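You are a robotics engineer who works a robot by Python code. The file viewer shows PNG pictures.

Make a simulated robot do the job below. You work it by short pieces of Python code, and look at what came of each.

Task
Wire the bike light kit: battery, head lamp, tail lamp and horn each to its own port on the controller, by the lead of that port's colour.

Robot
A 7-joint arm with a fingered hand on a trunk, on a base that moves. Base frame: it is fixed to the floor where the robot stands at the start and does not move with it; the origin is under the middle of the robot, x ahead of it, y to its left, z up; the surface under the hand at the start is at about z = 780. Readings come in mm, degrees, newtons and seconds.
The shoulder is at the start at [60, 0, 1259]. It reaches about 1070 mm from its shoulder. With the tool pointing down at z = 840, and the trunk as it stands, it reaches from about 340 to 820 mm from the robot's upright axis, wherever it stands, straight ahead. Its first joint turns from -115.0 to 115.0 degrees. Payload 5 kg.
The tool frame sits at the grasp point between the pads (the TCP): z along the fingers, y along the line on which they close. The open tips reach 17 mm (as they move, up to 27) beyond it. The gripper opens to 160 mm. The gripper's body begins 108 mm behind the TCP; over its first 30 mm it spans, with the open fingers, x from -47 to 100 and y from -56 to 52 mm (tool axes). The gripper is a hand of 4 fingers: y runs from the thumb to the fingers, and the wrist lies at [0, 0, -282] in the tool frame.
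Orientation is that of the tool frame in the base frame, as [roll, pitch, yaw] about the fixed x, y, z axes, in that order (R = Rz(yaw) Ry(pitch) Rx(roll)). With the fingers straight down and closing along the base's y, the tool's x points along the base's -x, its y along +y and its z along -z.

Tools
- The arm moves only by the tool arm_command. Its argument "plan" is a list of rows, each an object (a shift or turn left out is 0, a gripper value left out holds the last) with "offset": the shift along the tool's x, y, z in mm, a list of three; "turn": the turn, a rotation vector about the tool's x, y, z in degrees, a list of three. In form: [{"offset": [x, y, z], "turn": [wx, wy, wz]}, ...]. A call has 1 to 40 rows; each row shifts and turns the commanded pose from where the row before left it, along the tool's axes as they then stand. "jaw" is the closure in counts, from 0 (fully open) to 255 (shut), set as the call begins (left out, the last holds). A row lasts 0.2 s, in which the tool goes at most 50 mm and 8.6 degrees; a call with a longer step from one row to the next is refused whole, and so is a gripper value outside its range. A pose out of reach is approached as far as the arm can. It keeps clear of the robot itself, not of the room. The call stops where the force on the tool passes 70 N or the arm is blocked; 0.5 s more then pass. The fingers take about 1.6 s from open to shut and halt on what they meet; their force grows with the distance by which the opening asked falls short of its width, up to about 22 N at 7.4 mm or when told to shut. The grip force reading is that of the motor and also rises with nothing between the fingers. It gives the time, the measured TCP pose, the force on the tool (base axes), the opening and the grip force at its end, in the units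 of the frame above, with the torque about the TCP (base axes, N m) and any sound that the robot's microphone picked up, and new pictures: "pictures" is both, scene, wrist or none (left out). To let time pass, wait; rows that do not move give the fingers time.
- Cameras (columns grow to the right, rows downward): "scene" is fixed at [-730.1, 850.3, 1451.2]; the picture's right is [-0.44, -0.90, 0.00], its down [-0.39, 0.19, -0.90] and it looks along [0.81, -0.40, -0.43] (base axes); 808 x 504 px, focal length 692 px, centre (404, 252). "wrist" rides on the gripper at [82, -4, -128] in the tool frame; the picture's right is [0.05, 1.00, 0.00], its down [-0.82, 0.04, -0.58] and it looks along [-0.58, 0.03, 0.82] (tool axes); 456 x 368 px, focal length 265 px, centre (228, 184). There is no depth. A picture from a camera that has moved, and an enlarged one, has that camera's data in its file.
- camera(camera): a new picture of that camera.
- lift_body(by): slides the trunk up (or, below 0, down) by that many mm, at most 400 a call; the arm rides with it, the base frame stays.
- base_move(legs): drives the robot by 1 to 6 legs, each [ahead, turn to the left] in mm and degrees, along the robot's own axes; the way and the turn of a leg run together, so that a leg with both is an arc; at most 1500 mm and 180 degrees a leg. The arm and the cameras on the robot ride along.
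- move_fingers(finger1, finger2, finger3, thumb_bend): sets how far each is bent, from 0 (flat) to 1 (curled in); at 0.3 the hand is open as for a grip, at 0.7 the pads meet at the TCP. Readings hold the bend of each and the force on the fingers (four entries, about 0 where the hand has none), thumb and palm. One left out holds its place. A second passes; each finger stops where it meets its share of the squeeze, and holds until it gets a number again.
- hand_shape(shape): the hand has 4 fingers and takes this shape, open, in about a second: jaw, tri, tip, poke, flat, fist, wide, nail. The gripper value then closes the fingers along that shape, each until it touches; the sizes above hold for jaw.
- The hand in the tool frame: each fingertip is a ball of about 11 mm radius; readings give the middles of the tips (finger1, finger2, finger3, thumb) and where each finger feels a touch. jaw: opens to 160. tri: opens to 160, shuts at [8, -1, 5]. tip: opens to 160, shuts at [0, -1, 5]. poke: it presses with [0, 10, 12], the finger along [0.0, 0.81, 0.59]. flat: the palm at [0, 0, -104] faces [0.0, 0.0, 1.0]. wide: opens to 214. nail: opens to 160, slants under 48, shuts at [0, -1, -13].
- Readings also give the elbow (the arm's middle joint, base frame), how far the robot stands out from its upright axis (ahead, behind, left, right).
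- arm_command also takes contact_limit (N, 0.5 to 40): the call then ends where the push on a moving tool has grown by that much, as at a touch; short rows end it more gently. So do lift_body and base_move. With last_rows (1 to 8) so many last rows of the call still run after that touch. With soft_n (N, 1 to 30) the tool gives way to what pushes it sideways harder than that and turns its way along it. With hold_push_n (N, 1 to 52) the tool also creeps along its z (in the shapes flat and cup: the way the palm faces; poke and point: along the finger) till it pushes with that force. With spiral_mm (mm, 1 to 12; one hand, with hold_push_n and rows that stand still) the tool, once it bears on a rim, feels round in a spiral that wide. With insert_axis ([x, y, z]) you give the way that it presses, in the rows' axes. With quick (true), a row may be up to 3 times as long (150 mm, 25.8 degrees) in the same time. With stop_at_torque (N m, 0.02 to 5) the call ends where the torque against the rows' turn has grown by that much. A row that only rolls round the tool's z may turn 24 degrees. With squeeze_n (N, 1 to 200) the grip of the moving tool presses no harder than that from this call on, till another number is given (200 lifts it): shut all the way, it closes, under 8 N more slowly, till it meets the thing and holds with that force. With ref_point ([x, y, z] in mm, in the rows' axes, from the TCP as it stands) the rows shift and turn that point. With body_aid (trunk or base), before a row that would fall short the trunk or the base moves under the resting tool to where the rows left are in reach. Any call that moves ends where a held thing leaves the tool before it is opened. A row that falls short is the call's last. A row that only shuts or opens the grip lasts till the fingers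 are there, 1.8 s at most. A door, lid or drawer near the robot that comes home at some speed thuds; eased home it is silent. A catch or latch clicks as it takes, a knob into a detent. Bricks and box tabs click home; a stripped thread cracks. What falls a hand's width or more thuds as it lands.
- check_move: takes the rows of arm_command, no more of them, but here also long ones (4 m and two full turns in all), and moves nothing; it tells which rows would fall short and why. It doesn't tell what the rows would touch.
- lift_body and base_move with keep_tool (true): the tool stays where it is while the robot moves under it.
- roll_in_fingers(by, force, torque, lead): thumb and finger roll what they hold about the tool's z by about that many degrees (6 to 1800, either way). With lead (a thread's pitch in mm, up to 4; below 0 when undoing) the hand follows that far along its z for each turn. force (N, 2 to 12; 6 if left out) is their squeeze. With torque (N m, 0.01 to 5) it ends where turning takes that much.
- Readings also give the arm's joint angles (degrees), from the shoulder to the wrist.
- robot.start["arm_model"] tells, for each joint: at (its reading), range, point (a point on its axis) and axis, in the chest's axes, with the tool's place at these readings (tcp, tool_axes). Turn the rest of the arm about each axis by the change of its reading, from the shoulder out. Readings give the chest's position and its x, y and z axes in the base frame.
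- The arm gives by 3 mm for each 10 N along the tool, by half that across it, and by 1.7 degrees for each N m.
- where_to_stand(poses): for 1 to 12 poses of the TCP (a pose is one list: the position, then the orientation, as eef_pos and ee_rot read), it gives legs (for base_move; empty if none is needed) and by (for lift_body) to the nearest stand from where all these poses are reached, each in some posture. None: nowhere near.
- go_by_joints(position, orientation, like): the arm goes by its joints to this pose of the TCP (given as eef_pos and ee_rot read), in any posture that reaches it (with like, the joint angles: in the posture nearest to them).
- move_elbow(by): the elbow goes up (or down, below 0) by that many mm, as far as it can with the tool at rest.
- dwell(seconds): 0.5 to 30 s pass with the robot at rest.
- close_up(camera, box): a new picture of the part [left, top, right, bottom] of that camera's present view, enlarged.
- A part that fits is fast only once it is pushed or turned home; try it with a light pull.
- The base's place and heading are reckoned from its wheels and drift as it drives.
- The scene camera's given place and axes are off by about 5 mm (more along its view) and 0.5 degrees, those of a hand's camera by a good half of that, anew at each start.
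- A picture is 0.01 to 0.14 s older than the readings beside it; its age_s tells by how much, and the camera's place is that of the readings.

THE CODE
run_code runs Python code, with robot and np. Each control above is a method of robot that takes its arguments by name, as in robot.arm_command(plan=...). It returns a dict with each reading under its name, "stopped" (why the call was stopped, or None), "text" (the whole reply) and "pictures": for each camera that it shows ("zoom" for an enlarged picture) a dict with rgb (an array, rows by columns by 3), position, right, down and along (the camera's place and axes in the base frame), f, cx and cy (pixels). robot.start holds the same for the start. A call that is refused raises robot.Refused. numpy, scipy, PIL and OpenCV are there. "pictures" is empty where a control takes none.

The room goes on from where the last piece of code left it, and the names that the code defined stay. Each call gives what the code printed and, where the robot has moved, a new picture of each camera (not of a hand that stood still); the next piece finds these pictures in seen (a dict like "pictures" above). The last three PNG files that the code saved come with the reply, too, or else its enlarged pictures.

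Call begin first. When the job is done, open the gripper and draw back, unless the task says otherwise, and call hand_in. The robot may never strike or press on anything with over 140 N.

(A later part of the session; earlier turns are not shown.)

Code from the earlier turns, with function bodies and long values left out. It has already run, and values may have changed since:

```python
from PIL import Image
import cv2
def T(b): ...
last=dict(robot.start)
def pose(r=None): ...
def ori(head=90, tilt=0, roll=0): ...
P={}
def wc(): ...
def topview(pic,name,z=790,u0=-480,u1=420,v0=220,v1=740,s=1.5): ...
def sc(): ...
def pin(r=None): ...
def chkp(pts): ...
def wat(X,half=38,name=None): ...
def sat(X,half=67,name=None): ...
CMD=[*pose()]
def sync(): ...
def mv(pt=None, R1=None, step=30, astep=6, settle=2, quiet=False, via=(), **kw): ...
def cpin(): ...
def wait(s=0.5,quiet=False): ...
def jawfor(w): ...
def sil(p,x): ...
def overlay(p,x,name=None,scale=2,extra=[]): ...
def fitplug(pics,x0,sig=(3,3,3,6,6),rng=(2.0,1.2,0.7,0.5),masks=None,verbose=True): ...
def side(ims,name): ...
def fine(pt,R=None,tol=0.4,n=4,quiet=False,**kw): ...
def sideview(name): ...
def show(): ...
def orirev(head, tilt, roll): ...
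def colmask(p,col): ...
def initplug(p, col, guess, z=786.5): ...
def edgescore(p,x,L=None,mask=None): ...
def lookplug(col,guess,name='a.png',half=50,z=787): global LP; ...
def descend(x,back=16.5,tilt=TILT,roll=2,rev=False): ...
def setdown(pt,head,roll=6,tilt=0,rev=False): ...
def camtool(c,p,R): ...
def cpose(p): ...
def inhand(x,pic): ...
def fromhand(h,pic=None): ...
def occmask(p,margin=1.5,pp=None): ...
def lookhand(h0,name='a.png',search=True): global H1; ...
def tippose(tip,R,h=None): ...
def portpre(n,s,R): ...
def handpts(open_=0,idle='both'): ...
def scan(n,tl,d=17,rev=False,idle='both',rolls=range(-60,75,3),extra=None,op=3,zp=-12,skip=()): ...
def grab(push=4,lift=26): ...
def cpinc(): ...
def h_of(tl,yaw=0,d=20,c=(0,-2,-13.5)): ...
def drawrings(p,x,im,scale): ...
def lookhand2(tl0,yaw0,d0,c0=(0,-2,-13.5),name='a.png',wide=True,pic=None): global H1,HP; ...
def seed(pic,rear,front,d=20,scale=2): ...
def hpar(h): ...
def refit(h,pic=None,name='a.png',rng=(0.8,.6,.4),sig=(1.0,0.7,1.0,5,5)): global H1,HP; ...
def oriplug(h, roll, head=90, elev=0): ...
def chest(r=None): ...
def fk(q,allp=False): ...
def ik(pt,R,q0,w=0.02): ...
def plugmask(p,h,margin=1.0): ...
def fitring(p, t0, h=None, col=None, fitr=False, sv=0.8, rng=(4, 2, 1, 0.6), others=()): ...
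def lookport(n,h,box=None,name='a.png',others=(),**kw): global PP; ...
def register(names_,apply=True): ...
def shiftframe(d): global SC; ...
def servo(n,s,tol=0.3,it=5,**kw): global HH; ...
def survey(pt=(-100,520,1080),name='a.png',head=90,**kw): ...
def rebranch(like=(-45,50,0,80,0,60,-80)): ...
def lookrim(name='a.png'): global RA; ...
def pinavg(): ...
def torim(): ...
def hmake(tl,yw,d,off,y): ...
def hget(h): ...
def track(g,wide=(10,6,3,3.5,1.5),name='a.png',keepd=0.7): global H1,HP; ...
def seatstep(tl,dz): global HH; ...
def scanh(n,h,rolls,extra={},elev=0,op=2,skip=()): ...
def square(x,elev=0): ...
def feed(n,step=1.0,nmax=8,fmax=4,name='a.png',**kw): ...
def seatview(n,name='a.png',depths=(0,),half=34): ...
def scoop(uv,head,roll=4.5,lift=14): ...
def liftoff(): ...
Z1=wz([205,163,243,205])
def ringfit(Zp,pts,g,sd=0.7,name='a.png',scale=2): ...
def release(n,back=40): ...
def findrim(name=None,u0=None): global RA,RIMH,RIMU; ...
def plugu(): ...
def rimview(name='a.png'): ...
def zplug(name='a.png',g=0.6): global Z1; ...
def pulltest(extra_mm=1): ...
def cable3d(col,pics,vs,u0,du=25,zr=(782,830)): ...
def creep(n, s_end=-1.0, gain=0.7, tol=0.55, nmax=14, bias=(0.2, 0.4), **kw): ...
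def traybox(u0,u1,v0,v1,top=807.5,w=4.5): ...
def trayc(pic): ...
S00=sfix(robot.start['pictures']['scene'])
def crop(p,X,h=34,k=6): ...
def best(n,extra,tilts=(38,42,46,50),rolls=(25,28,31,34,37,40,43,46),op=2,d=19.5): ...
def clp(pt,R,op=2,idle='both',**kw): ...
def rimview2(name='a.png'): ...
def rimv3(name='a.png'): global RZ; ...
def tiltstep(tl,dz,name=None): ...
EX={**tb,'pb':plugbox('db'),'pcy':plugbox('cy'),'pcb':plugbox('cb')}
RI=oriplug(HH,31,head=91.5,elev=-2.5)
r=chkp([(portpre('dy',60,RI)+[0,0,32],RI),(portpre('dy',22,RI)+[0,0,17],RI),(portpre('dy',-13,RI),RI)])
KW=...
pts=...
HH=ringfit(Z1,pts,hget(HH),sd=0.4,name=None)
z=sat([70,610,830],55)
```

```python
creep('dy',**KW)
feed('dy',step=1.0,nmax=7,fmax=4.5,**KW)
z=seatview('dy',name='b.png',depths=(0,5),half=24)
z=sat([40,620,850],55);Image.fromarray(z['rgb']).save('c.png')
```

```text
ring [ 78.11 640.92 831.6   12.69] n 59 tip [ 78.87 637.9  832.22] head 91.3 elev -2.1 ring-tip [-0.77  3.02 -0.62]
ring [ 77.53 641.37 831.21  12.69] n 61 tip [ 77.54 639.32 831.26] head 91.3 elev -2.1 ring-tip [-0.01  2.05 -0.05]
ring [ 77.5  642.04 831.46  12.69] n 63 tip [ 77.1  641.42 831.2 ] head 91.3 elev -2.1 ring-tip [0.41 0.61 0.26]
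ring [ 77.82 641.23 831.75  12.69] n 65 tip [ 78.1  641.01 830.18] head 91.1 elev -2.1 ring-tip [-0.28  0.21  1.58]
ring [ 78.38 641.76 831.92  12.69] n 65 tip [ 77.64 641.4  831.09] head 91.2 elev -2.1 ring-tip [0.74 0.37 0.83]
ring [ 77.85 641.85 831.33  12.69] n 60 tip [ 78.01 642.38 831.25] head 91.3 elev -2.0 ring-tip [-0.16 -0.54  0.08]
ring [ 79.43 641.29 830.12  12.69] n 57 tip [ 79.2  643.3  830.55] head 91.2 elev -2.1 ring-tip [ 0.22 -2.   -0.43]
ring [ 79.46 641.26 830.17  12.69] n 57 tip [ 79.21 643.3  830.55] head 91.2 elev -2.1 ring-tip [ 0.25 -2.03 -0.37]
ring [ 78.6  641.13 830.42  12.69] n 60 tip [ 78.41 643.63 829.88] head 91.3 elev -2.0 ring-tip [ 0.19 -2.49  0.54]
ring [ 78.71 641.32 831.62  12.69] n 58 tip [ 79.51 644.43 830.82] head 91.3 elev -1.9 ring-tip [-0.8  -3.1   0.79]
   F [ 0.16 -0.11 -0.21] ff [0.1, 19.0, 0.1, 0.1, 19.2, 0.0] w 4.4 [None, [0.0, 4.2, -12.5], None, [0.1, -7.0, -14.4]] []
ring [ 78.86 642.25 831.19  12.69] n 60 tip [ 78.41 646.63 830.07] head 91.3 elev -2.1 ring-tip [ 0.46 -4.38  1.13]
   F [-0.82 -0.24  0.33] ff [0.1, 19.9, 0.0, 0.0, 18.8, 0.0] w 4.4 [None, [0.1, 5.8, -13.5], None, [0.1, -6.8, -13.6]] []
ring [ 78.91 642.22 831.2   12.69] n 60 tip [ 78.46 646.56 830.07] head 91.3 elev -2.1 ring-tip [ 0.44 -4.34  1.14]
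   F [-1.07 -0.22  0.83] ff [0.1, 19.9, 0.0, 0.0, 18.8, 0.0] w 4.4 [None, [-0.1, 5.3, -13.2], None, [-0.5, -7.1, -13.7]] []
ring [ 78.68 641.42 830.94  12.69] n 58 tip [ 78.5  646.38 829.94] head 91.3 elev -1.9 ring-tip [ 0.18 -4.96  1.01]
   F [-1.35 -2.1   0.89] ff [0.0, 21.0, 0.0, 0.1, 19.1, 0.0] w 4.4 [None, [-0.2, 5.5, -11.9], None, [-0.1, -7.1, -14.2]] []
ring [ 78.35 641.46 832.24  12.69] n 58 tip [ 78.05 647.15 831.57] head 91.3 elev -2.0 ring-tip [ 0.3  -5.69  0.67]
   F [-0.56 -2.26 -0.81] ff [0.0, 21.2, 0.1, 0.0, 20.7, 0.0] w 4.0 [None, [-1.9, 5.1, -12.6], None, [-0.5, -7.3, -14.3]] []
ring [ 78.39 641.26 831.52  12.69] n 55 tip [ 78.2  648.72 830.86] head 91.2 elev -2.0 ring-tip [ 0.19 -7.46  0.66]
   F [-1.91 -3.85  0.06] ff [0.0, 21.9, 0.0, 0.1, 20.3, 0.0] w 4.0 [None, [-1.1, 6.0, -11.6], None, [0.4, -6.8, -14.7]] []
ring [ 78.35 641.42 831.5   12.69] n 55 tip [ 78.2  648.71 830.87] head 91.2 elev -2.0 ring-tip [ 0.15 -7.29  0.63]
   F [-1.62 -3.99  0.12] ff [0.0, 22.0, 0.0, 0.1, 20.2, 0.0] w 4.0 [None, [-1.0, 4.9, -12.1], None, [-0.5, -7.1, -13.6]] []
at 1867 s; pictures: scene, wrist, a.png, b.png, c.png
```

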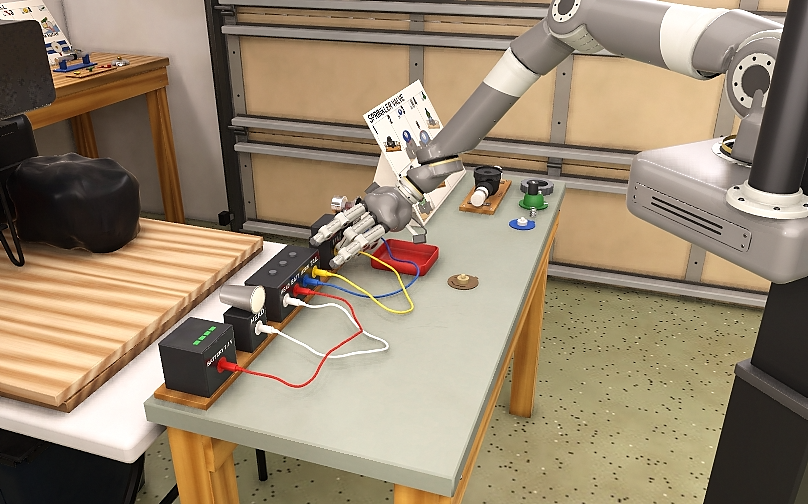

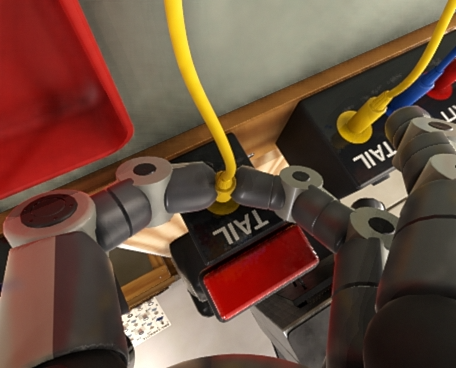

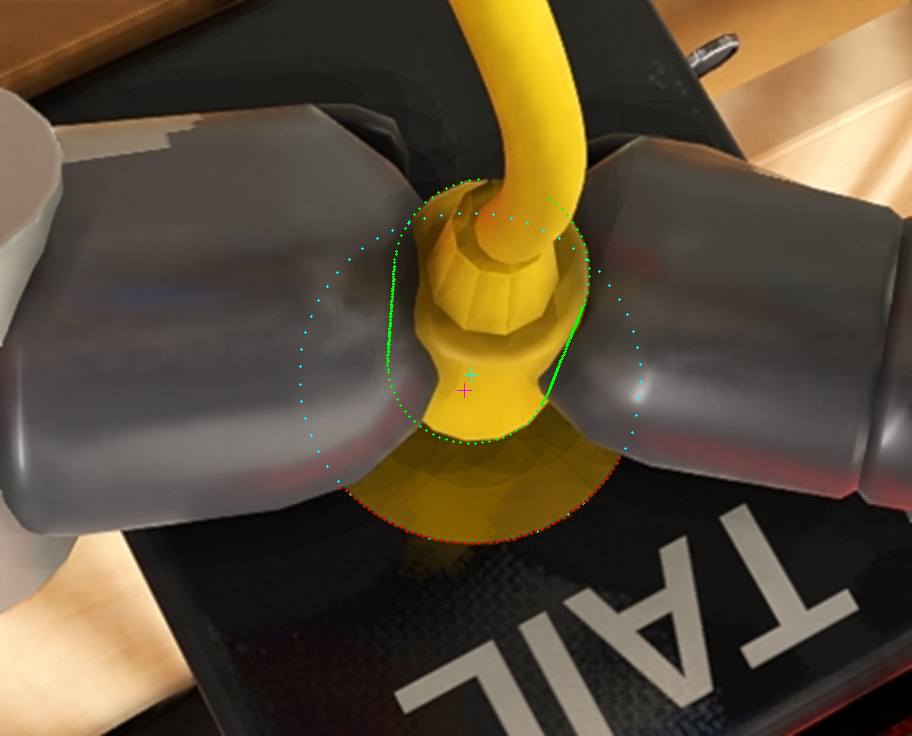

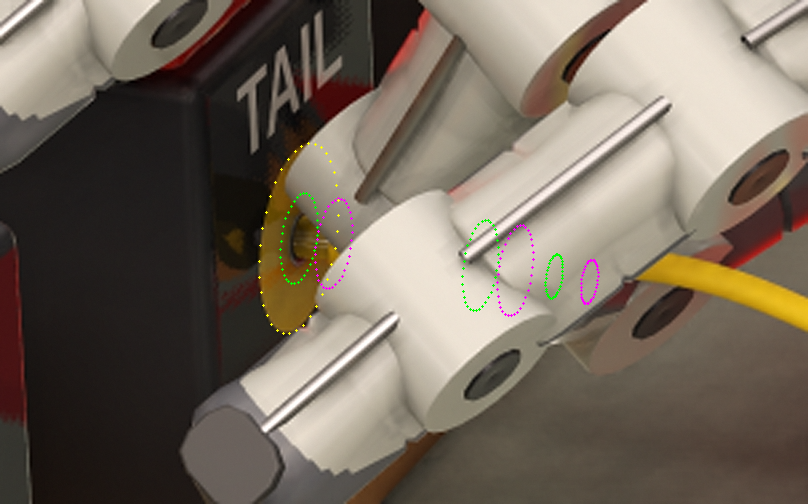

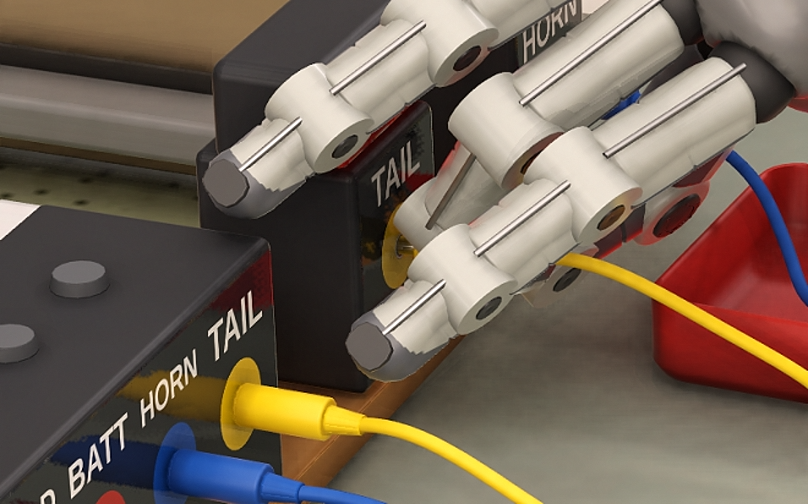

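```python
mv(cpin()+[-0.8,0,-0.2],step=1,settle=2,quiet=True)
feed('dy',step=0.9,nmax=12,fmax=13,**KW)
z=seatview('dy',name='b.png',depths=(0,5),half=24)
```

```text
ring [ 78.01 641.19 831.41  12.69] n 55 tip [ 77.65 650.23 830.37] head 91.2 elev -2.0 ring-tip [ 0.36 -9.04  1.04]
   F [-0.73 -7.27  0.18] ff [0.0, 22.3, 0.1, 0.1, 20.8, 0.1] w 4.7 [None, [-1.3, 5.3, -11.3], None, [-0.1, -7.1, -13.0]] []
ring [ 77.98 641.4  831.31  12.69] n 55 tip [ 77.67 650.23 830.28] head 91.2 elev -2.0 ring-tip [ 0.32 -8.83  1.03]
   F [-1.37 -7.31  0.22] ff [0.0, 22.3, 0.0, 0.1, 20.8, 0.0] w 4.7 [None, [-1.4, 5.0, -11.7], None, [-0.3, -7.3, -13.9]] []
ring [ 77.67 642.05 831.52  12.69] n 54 tip [ 77.25 650.98 830.64] head 91.2 elev -2.1 ring-tip [ 0.41 -8.93  0.89]
   F [-0.15 -8.47 -0.64] ff [0.1, 22.2, 0.0, 0.1, 21.9, 0.0] w 4.8 [None, [-1.0, 5.1, -12.0], None, [-0.3, -7.6, -12.8]] []
ring [ 77.8  640.84 830.46  12.69] n 54 tip [ 77.35 650.69 829.54] head 91.3 elev -2.1 ring-tip [ 0.45 -9.85  0.92]
   F [ -0.87 -10.52  -1.13] ff [0.0, 22.9, 0.1, 0.0, 22.4, 0.0] w 4.8 [None, [-1.1, 4.5, -12.1], None, [-1.1, -6.7, -13.3]] []
ring [ 77.68 640.79 831.08  12.69] n 51 tip [ 77.08 653.06 830.11] head 91.2 elev -2.0 ring-tip [  0.6  -12.27   0.97]
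   F [-0.68 -8.13 -1.07] ff [0.0, 22.3, 0.0, 0.1, 22.4, 0.1] w 4.8 [None, [-1.5, 5.7, -12.9], None, [-0.5, -7.2, -13.0]] ['heard: snap']
at 1874 s; pictures: scene, wrist, a.png, b.png
```

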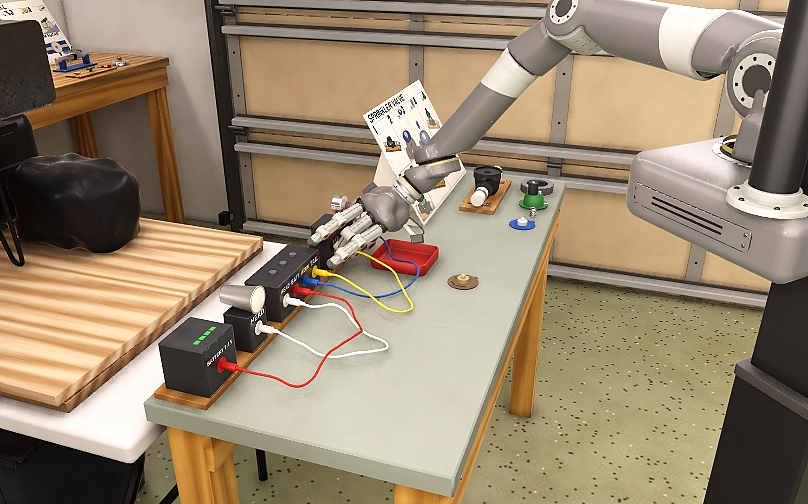

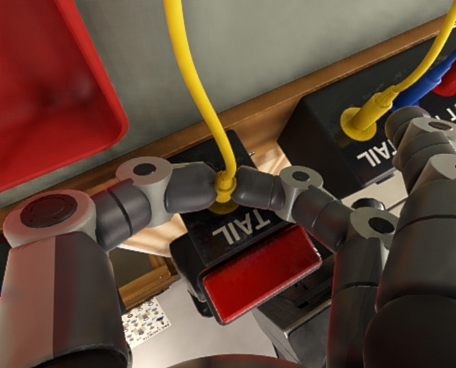

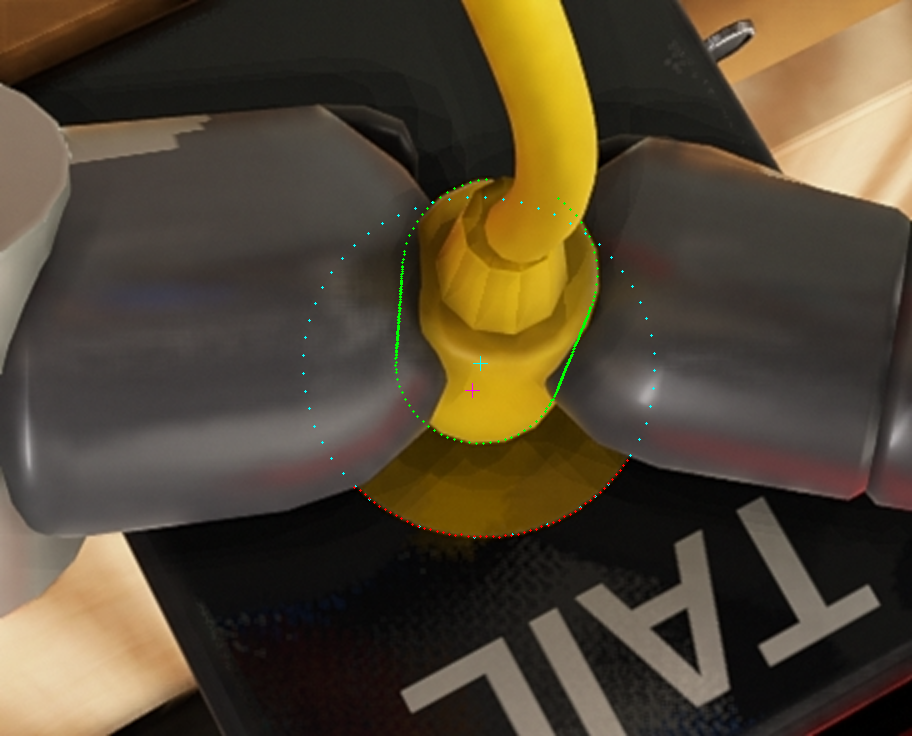

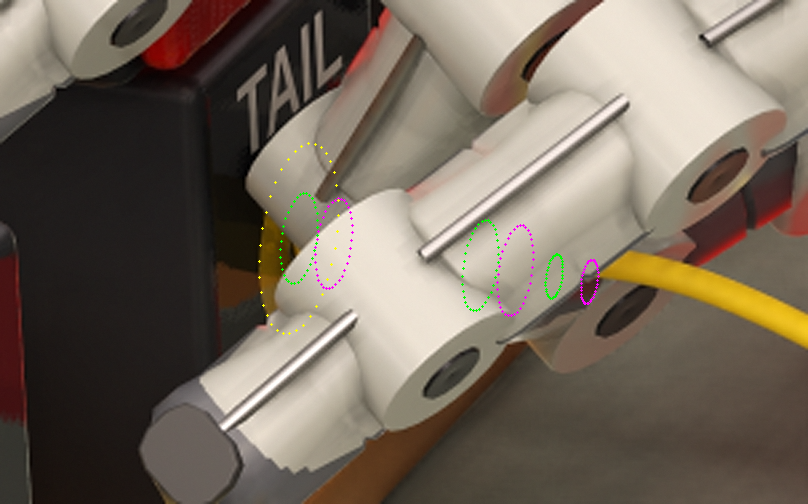

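```python
pulltest()
zT=T(CMD[1][:,2])
for b_ in (0,6,12,20,30,40): print(b_,clp(pin()-b_*zT,pose()[1],5,'both',extra=EX,skip=('tray',),top=4))
```

```text
push [ 78.01 622.59 828.24] [-0.88 -8.11  0.29]
[ 77.78 622.65 828.04] [ 0.12 -6.31  0.18] []
[ 77.86 622.44 828.34] [-0.08 -3.83 -0.13] []
[ 77.86 622.44 828.34] [-0.52 -1.74  0.12] []
[ 78.09 621.96 828.74] [-0.98  2.87 -0.35] []
[-0.63  2.81 -1.87]
0 [(-0.2, 'ctl', 'f3'), (1.7, 'pcy', 'f1'), (4.6, 'tail', 'th'), (6.0, 'tail', 'f3')]
6 [(3.8, 'ctl', 'f3'), (5.7, 'pcy', 'f1'), (8.2, 'tail', 'f3'), (8.3, 'tail', 'th')]
12 [(7.8, 'ctl', 'f3'), (9.9, 'pcy', 'f1'), (10.1, 'tb', 'th'), (10.6, 'tail', 'f3')]
20 [(10.4, 'pb', 'th'), (12.7, 'tb', 'th'), (13.4, 'ctl', 'f3'), (13.9, 'tail', 'f3')]
30 [(9.9, 'pb', 'th'), (16.0, 'tb', 'th'), (18.2, 'tail', 'f3'), (21.2, 'ctl', 'f3')]
40 [(13.1, 'pb', 'th'), (19.4, 'tb', 'th'), (22.3, 'tail', 'f3'), (29.0, 'tail', 'th')]
at 1881 s; pictures: scene, wrist
```

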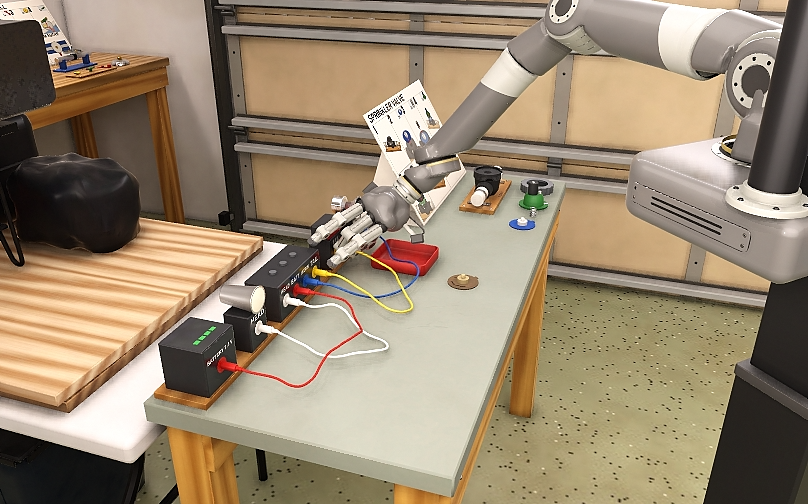

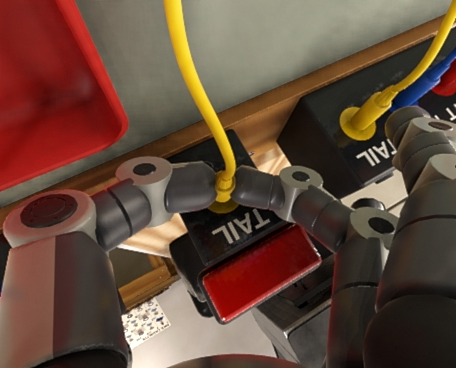

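```python
r=mv(cpin()+[0,1.0,0],step=0.5,settle=3)
r=mv(jaw=jawfor(17),settle=5);show()
r=mv(cpin()-12*zT,step=2,contact_limit=3)
r=mv(cpin()-28*zT,step=4,contact_limit=3)
mv(cpin()+[0,-25,70],step=10,quiet=True)
z=seatview('dy',name='a.png',depths=(0,5))
A=survey(pt=(90,470,1080),name='b.png',u0=-220,u1=440,v0=300,v1=700,s=1.8)
topview(A,'c.png',z=807,u0=20,u1=260,v0=400,v1=650,s=3.5)
print(last['joint angles'])
```

```text
t 1882.4 pin [ 77.88 622.31 828.64] err [ 0.64 -1.72  0.07] [ 0.24 -0.57  0.08] F [-0.11 -2.97 -0.7 ] w 4.2 gf 22.5 ff [0.0, 20.2, 0.1, 0.0, 20.9, 0.1]  {'touch': [None, [0.5, 5.6, -12.5], None, [-0.5, -7.8, -14.5]]}
t 1884.6 pin [ 78.37 623.38 828.84] err [ 1.12 -0.65  0.27] [ 0.24 -0.57  0.08] F [-0.28 -0.14  0.6 ] w 17.7 gf 0.1 ff [0.0, 0.1, 0.0, 0.0, 0.1, 0.1]  
nail [[30.1, 125.0, -15.0], [0.3, 19.4, -11.9], [-30.5, 123.6, -13.9], [-0.5, -20.9, -13.2]] w 17.7 gf 0.1 [0.0, 0.1, 0.0, 0.0, 0.1, 0.1] None
t 1886.4 pin [ 83.32 616.58 836.94] err [ 0.93 -0.14  0.37] [ 0.24 -0.57  0.08] F [-0.42 -0.15 -0.3 ] w 17.7 gf 0.0 ff [0.0, 0.0, 0.1, 0.0, 0.0, 0.0]  
t 1888.6 pin [ 95.61 599.68 856.04] err [1.21 0.01 0.79] [ 0.24 -0.57  0.08] F [0.71 0.15 0.4 ] w 17.7 gf 0.1 ff [0.0, 0.1, 0.0, 0.0, 0.0, 0.1]  
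[-36.5, 49.8, -13.8, 69.2, -146.7, -96.8, 99.6]
at 1895 s; pictures: scene, wrist, a.png, b.png, c.png
```

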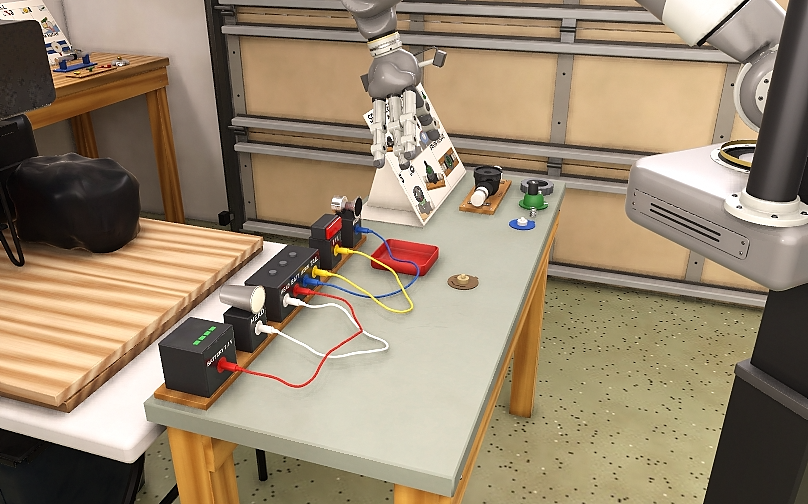

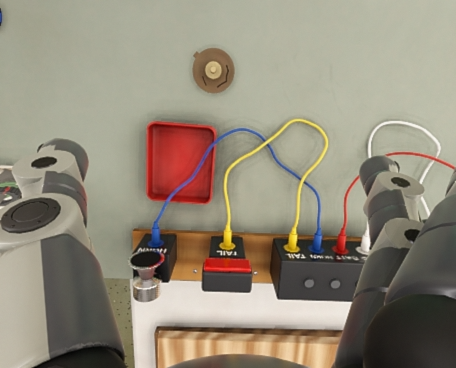

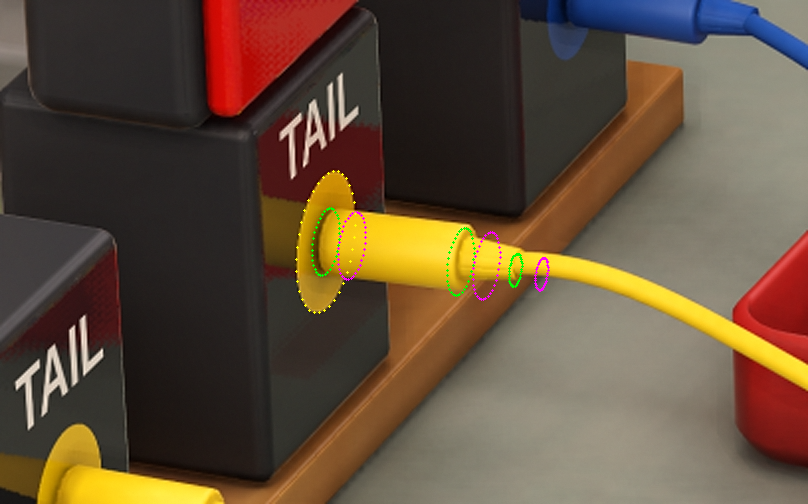

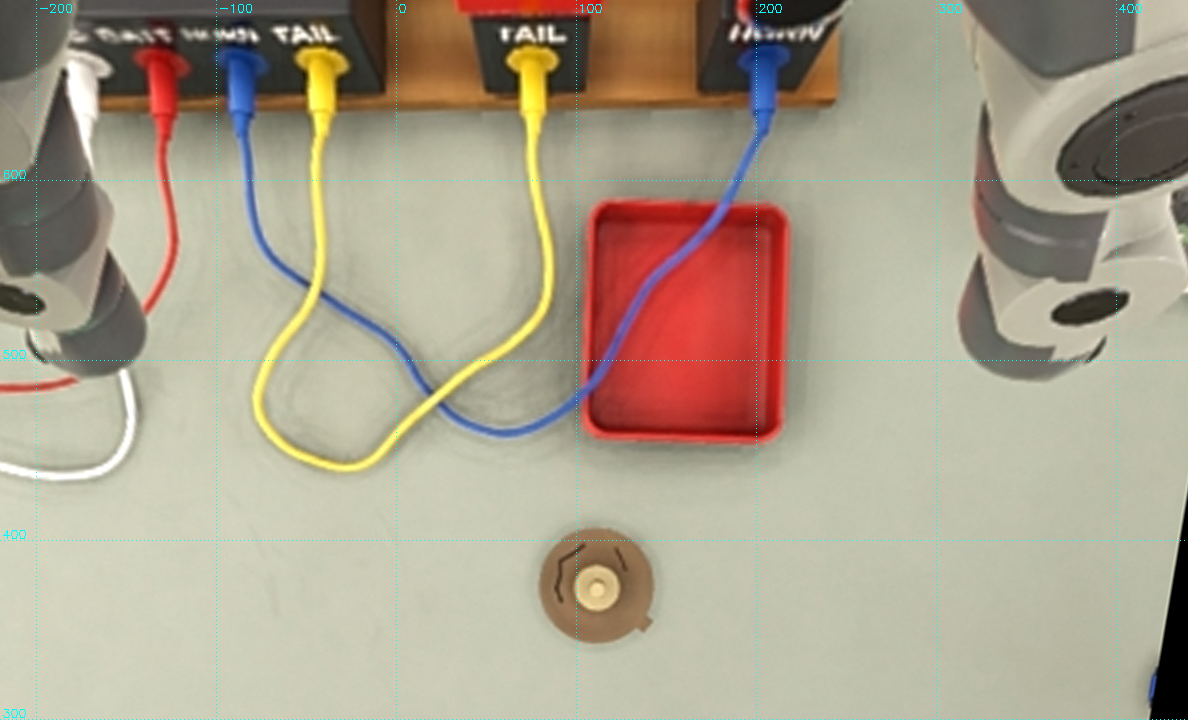

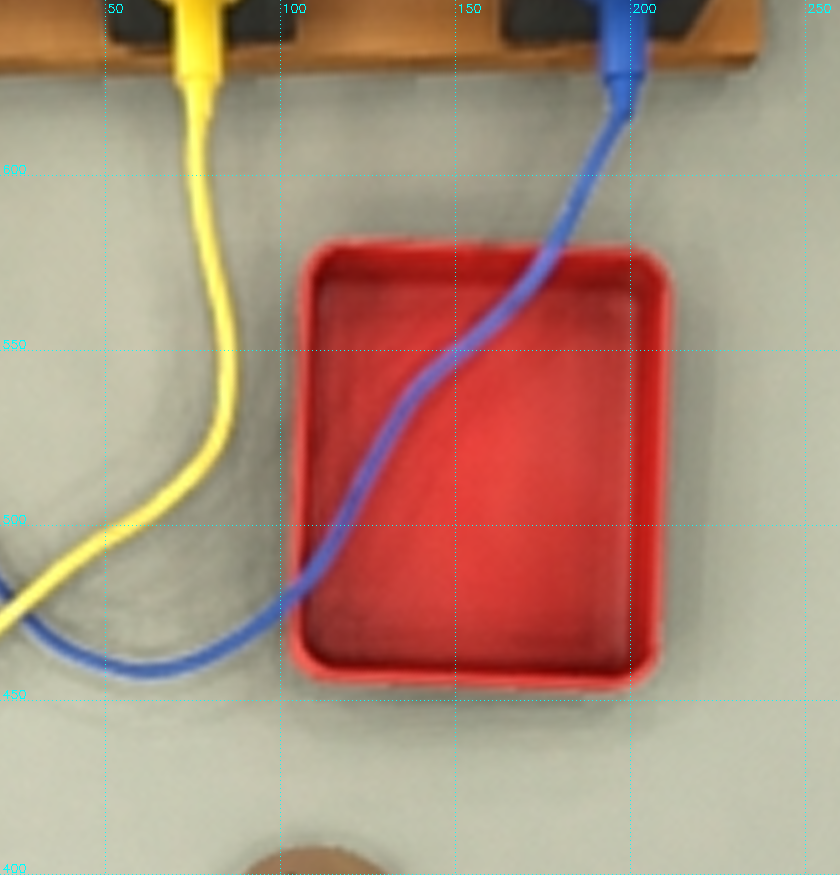

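```python
PIN=np.array([-0.5,-1.5,-13.5])
R=ori(89,0,11)
r=chkp([([158,432,900],R),([158,432,803],R),([158,478,803],R)])
print(clp([158,432,803],R,12,'rel',skip=('tray',),top=4))
mv([158,432,900],R,jaw=jawfor(24),step=30,astep=6,quiet=True);sync()
mv([158,432,830],R,step=15,quiet=True)
e=np.array([158,432])-pin()[:2]
mv(cpin()+[e[0],e[1],803-pin()[2]],step=4,contact_limit=2.5)
mv(cpin()+[0,26,0],step=3,contact_limit=4)
A=wc();topview(A,'a.png',z=807,u0=60,u1=260,v0=420,v1=640,s=3.5)
z=sat([140,520,800],80);Image.fromarray(z['rgb']).save('b.png')
```

```text
4 every row is in reach

[(6.2, 'table', 'th'), (16.1, 'table', 'f2'), (17.6, 'disc', 'f2'), (33.3, 'disck', 'f2')]
t 1901.1 pin [157.95 432.69 803.05] err [-2.25 -0.17 -0.28] [ 0.1   0.2  -0.04] F [-0.92  0.06 -0.2 ] w 23.5 gf 0.0 ff [0.0, 0.0, 0.0, 0.0, 0.0, 0.0]  
t 1903.5 pin [159.18 458.59 803.56] err [-0.99 -0.28  0.22] [ 0.1   0.1  -0.04] F [ 0.71 -0.42  0.  ] w 23.5 gf 0.1 ff [0.0, 0.1, 0.0, 0.0, 0.0, 0.1]
at 1904 s; pictures: scene, wrist, a.png, b.png
```

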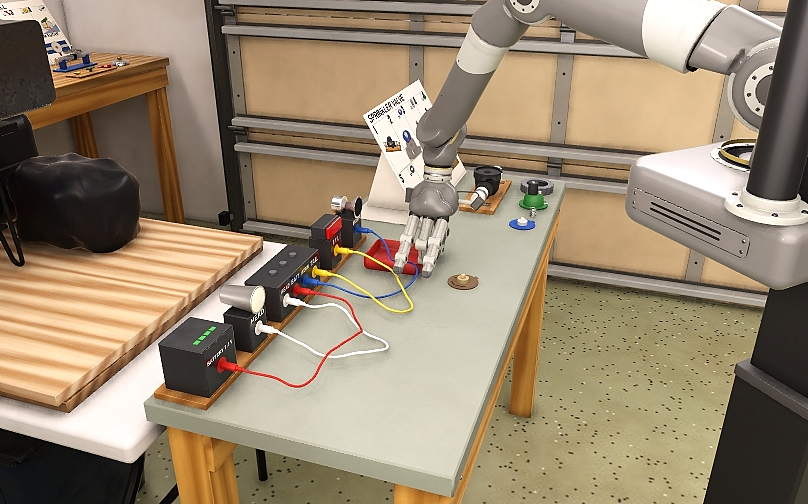

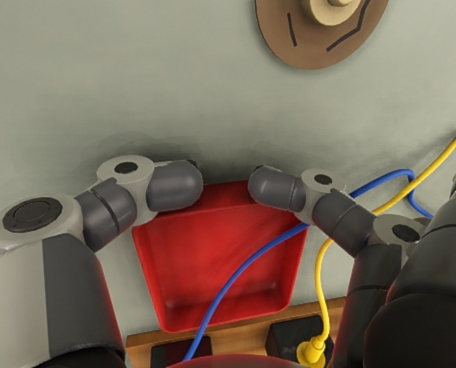

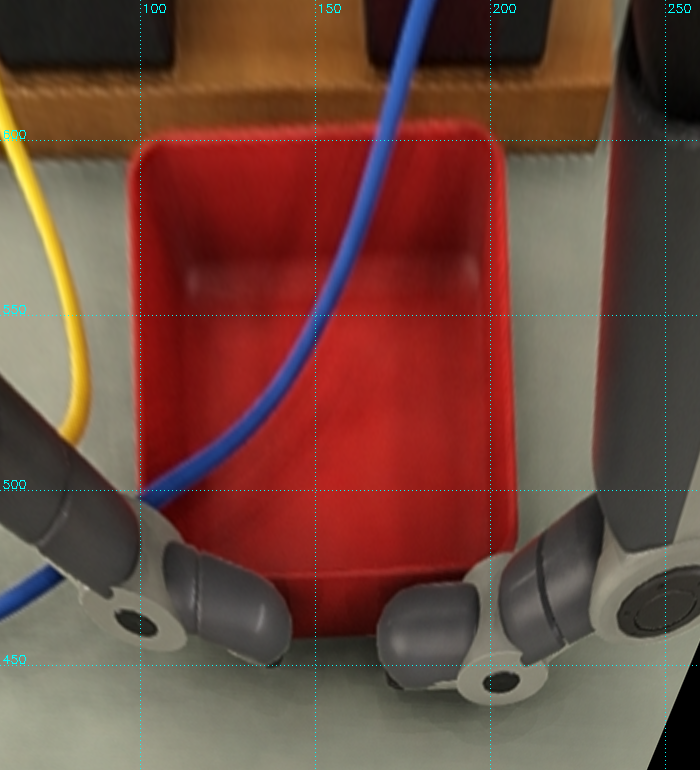

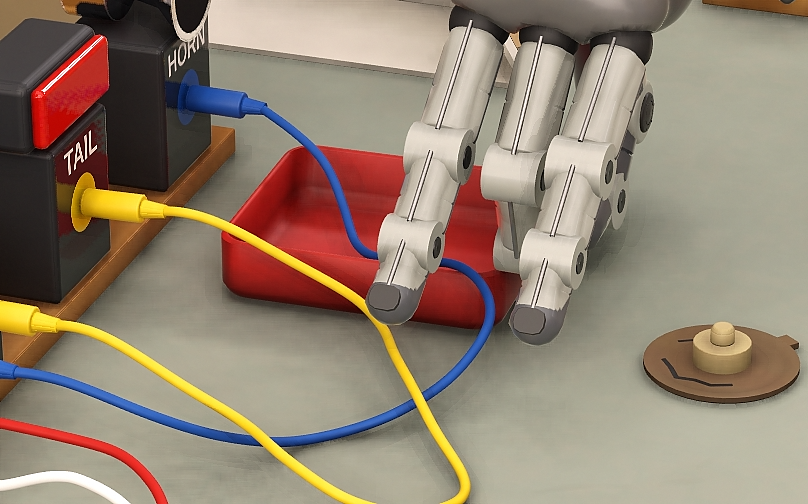

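```python
mv(cpin()+[0,-1,0],ori(86.5,0,11),step=3,astep=1.5,quiet=True)
mv(cpin()+[1,13,0],step=3,contact_limit=4)
mv(cpin()+[0,-14,0],step=4,quiet=True)
mv(cpin()+[0,0,70],step=12,quiet=True)
A=survey(pt=(90,470,1080),name='b.png',u0=-220,u1=440,v0=300,v1=700,s=1.8)
topview(A,'c.png',z=807,u0=20,u1=260,v0=400,v1=650,s=3.5)
S1=sc();print(trayc(S00),trayc(S1))
Image.fromarray(np.vstack([np.hstack([crop(S00,X,45,4) for X in ([150,555,795],[111,375,790],[500,330,790])]),np.hstack([crop(S1,X,45,4) for X in ([150,555,795],[111,375,790],[500,330,790])])])).save('a.png')
```

```text
t 1906.0 pin [157.73 470.64 803.95] err [-3.46 -0.24  0.62] [0.11 0.19 0.16] F [ 0.5  -0.35  0.2 ] w 23.5 gf 0.1 ff [0.1, 0.1, 0.0, 0.1, 0.0, 0.0]  
(np.float64(388.8937198067633), np.float64(254.7536231884058), np.int64(355), np.int64(422), np.int64(237), np.int64(273)) (np.float64(396.51434720229554), np.float64(253.66857962697273), np.int64(362), np.int64(425), np.int64(238), np.int64(274))
at 1912 s; pictures: scene, wrist, b.png, c.png, a.png
```

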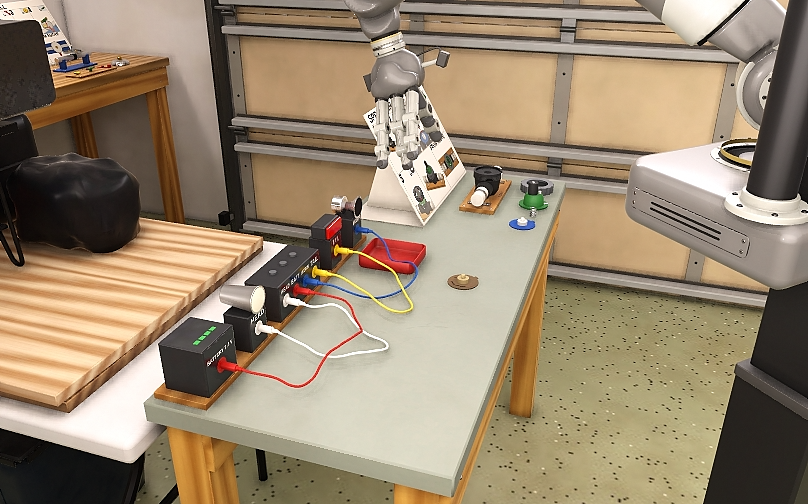

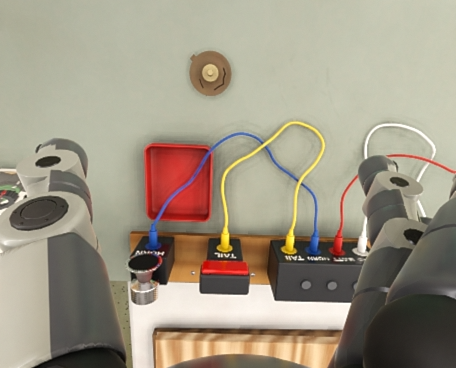

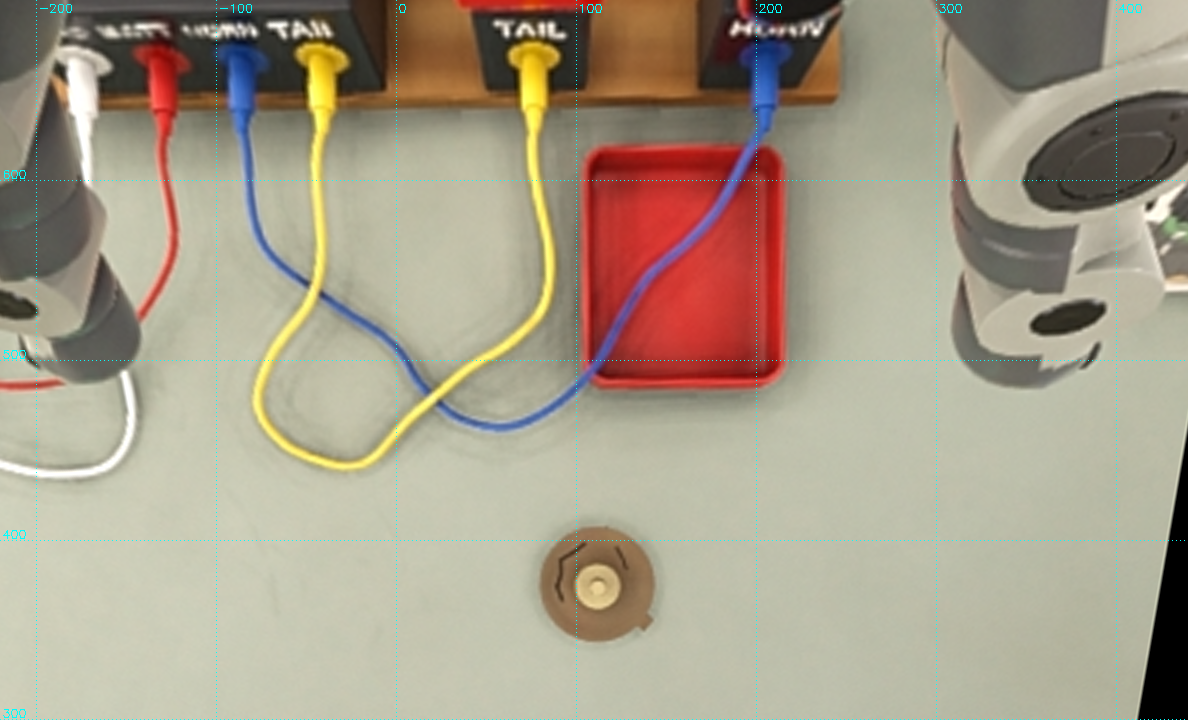

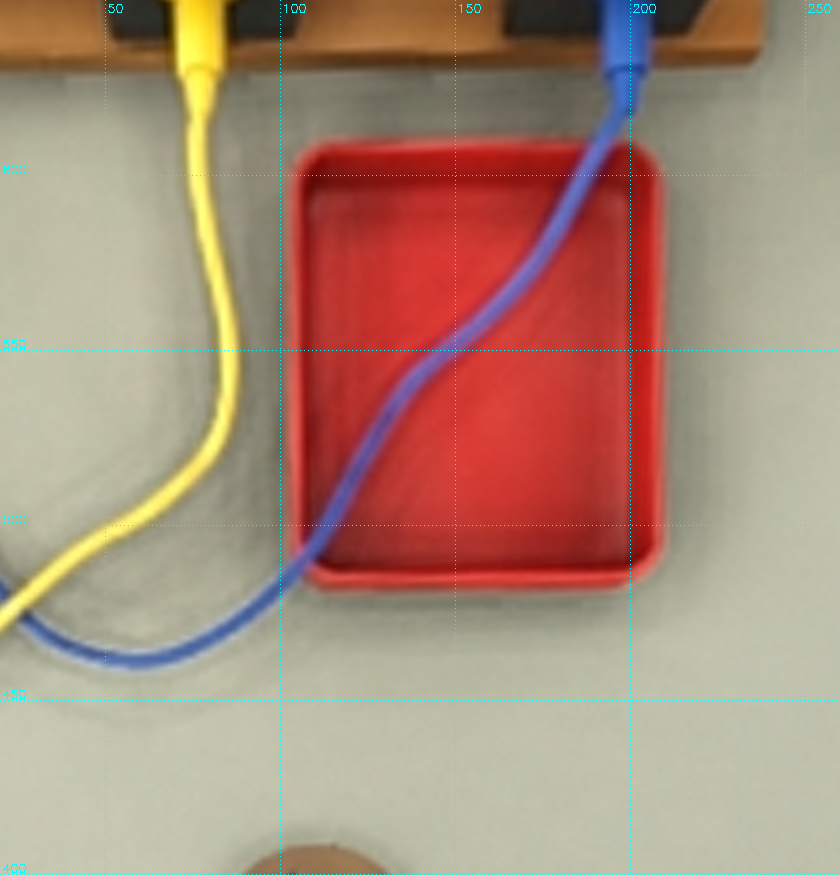

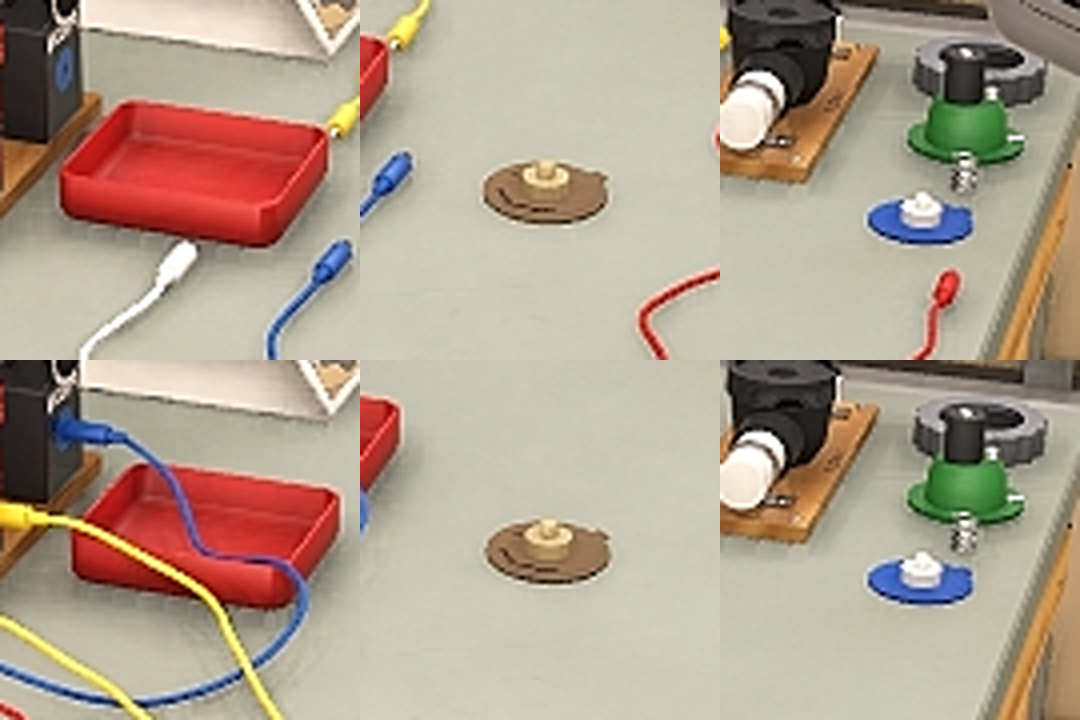

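```python
wait(5,True)
ims=[]
for n in ['dr','cr','dw','cw','dy','cy','db','cb']:
    z=seatview(n,name='tmp.png',depths=(0,),half=22)
    im=np.array(Image.open('tmp.png'))[100:400,140:700].copy();cv2.putText(im,n,(5,25),0,0.9,(0,255,255),2);ims.append(im)
Image.fromarray(np.vstack([np.hstack(ims[0:2]),np.hstack(ims[2:4])])).save('a.png')
Image.fromarray(np.vstack([np.hstack(ims[4:6]),np.hstack(ims[6:8])])).save('b.png')
z=sat([-110,560,820],150);Image.fromarray(z['rgb']).save('c.png')
```

```text
at 1917 s; pictures: scene, wrist, a.png, b.png, c.png
```

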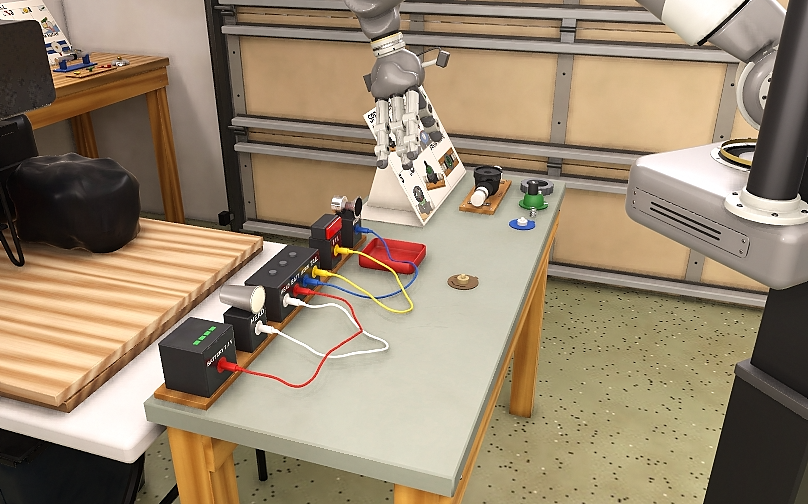

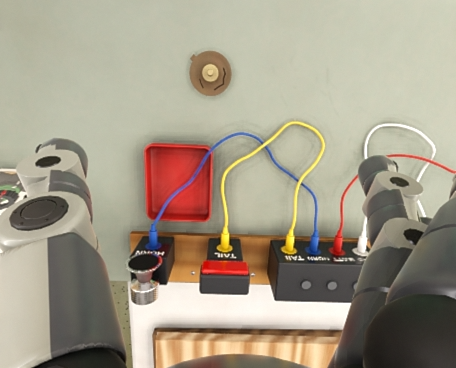

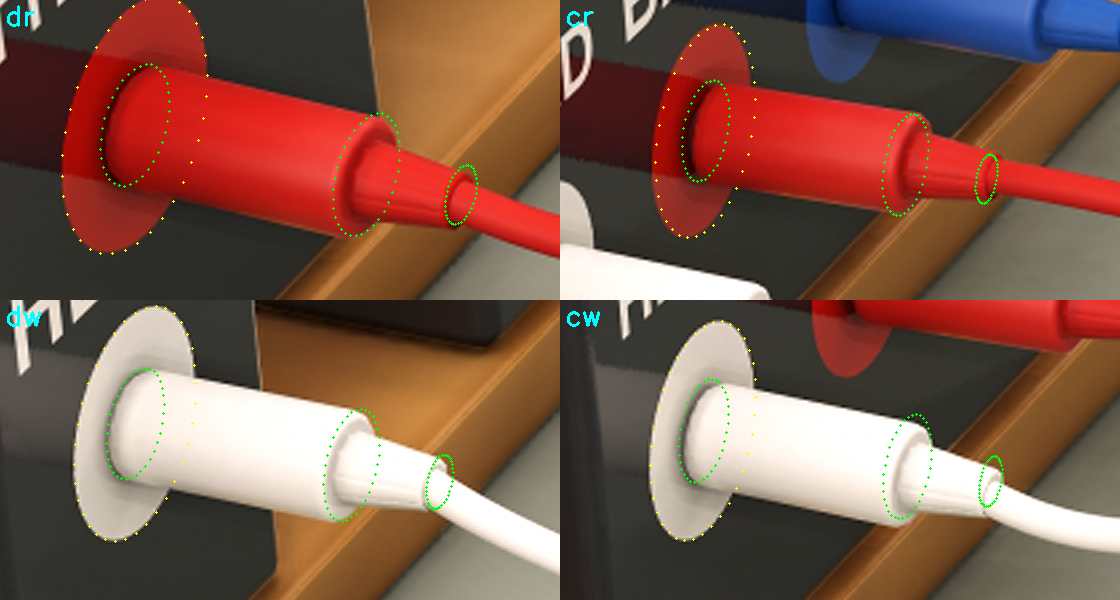

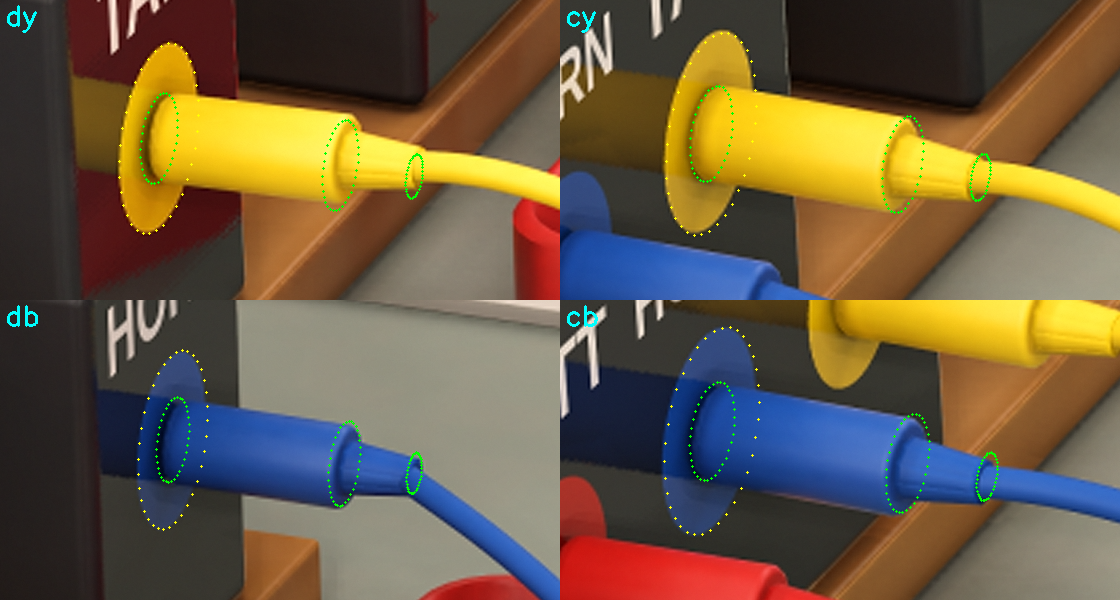

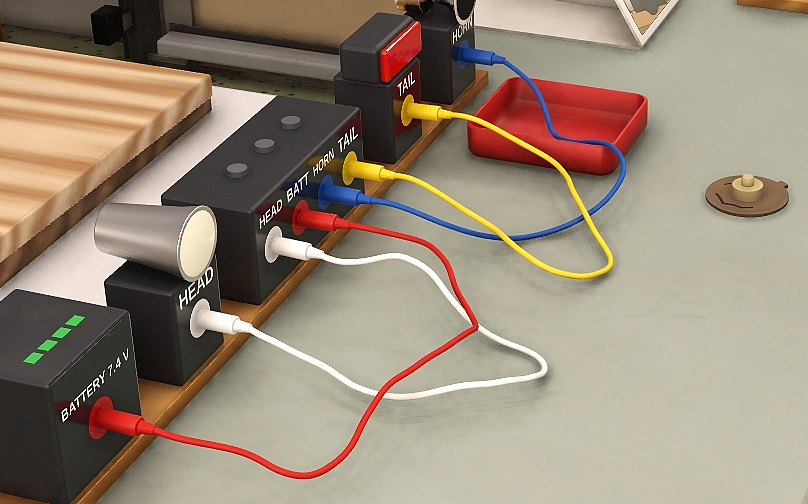

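```python
Rv=ori(90,-30,0)
VP={}
r=chkp([([80,580,935],Rv),([-85,580,935],Rv)])
print(clp([80,580,935],Rv,75,'both',top=3),clp([-85,580,935],Rv,75,'both',top=3))
mv([80,580,935],Rv,step=25,quiet=True);wait(0.5,True)
VP['dy']=wat(T(P['dy'])+[0,-16,0],36)
mv([-45,580,935],Rv,step=25,quiet=True);wait(0.5,True)
for n in ('cy','cb'):VP[n]=wat(T(P[n])+[0,-16,0],36)
mv([-125,580,940],Rv,step=25,quiet=True);wait(0.5,True)
for n in ('cr','cw'):VP[n]=wat(T(P[n])+[0,-16,0],36)
ims=[]
for n in ('dy','cy','cb','cr','cw'):
    t=T(P[n]);im=topview(VP[n],None,z=t[2],u0=t[0]-14,u1=t[0]+14,v0=t[1]-42,v1=t[1]+10,s=9);cv2.putText(im,n,(5,40),0,0.8,(0,255,0),2);ims.append(im[:468,:250])
Image.fromarray(np.hstack(ims)).save('a.png')
```

```text
4 would fall short: row 2, 3, 4 (row 2: the arm is stretched; short by 59.0 mm and 4.0 degrees; no clear posture reaches the last pose from here; it does with the base 200.0 mm ahead and 0.0 to the left; it does with the tool turned by [28.0, -2.0, -11.0] degrees about the base axes; with body_aid the robot looks for a place from which the rows are in reach)

[(43.7, 'ctl', 'f3'), (46.3, 'horn4', 'th'), (47.7, 'horn3', 'th')] [(25.9, 'lamp2', 'f3'), (27.0, 'lamp3', 'f3'), (27.1, 'lamp1', 'f3')]
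at 1923 s; pictures: scene, wrist, a.png
```

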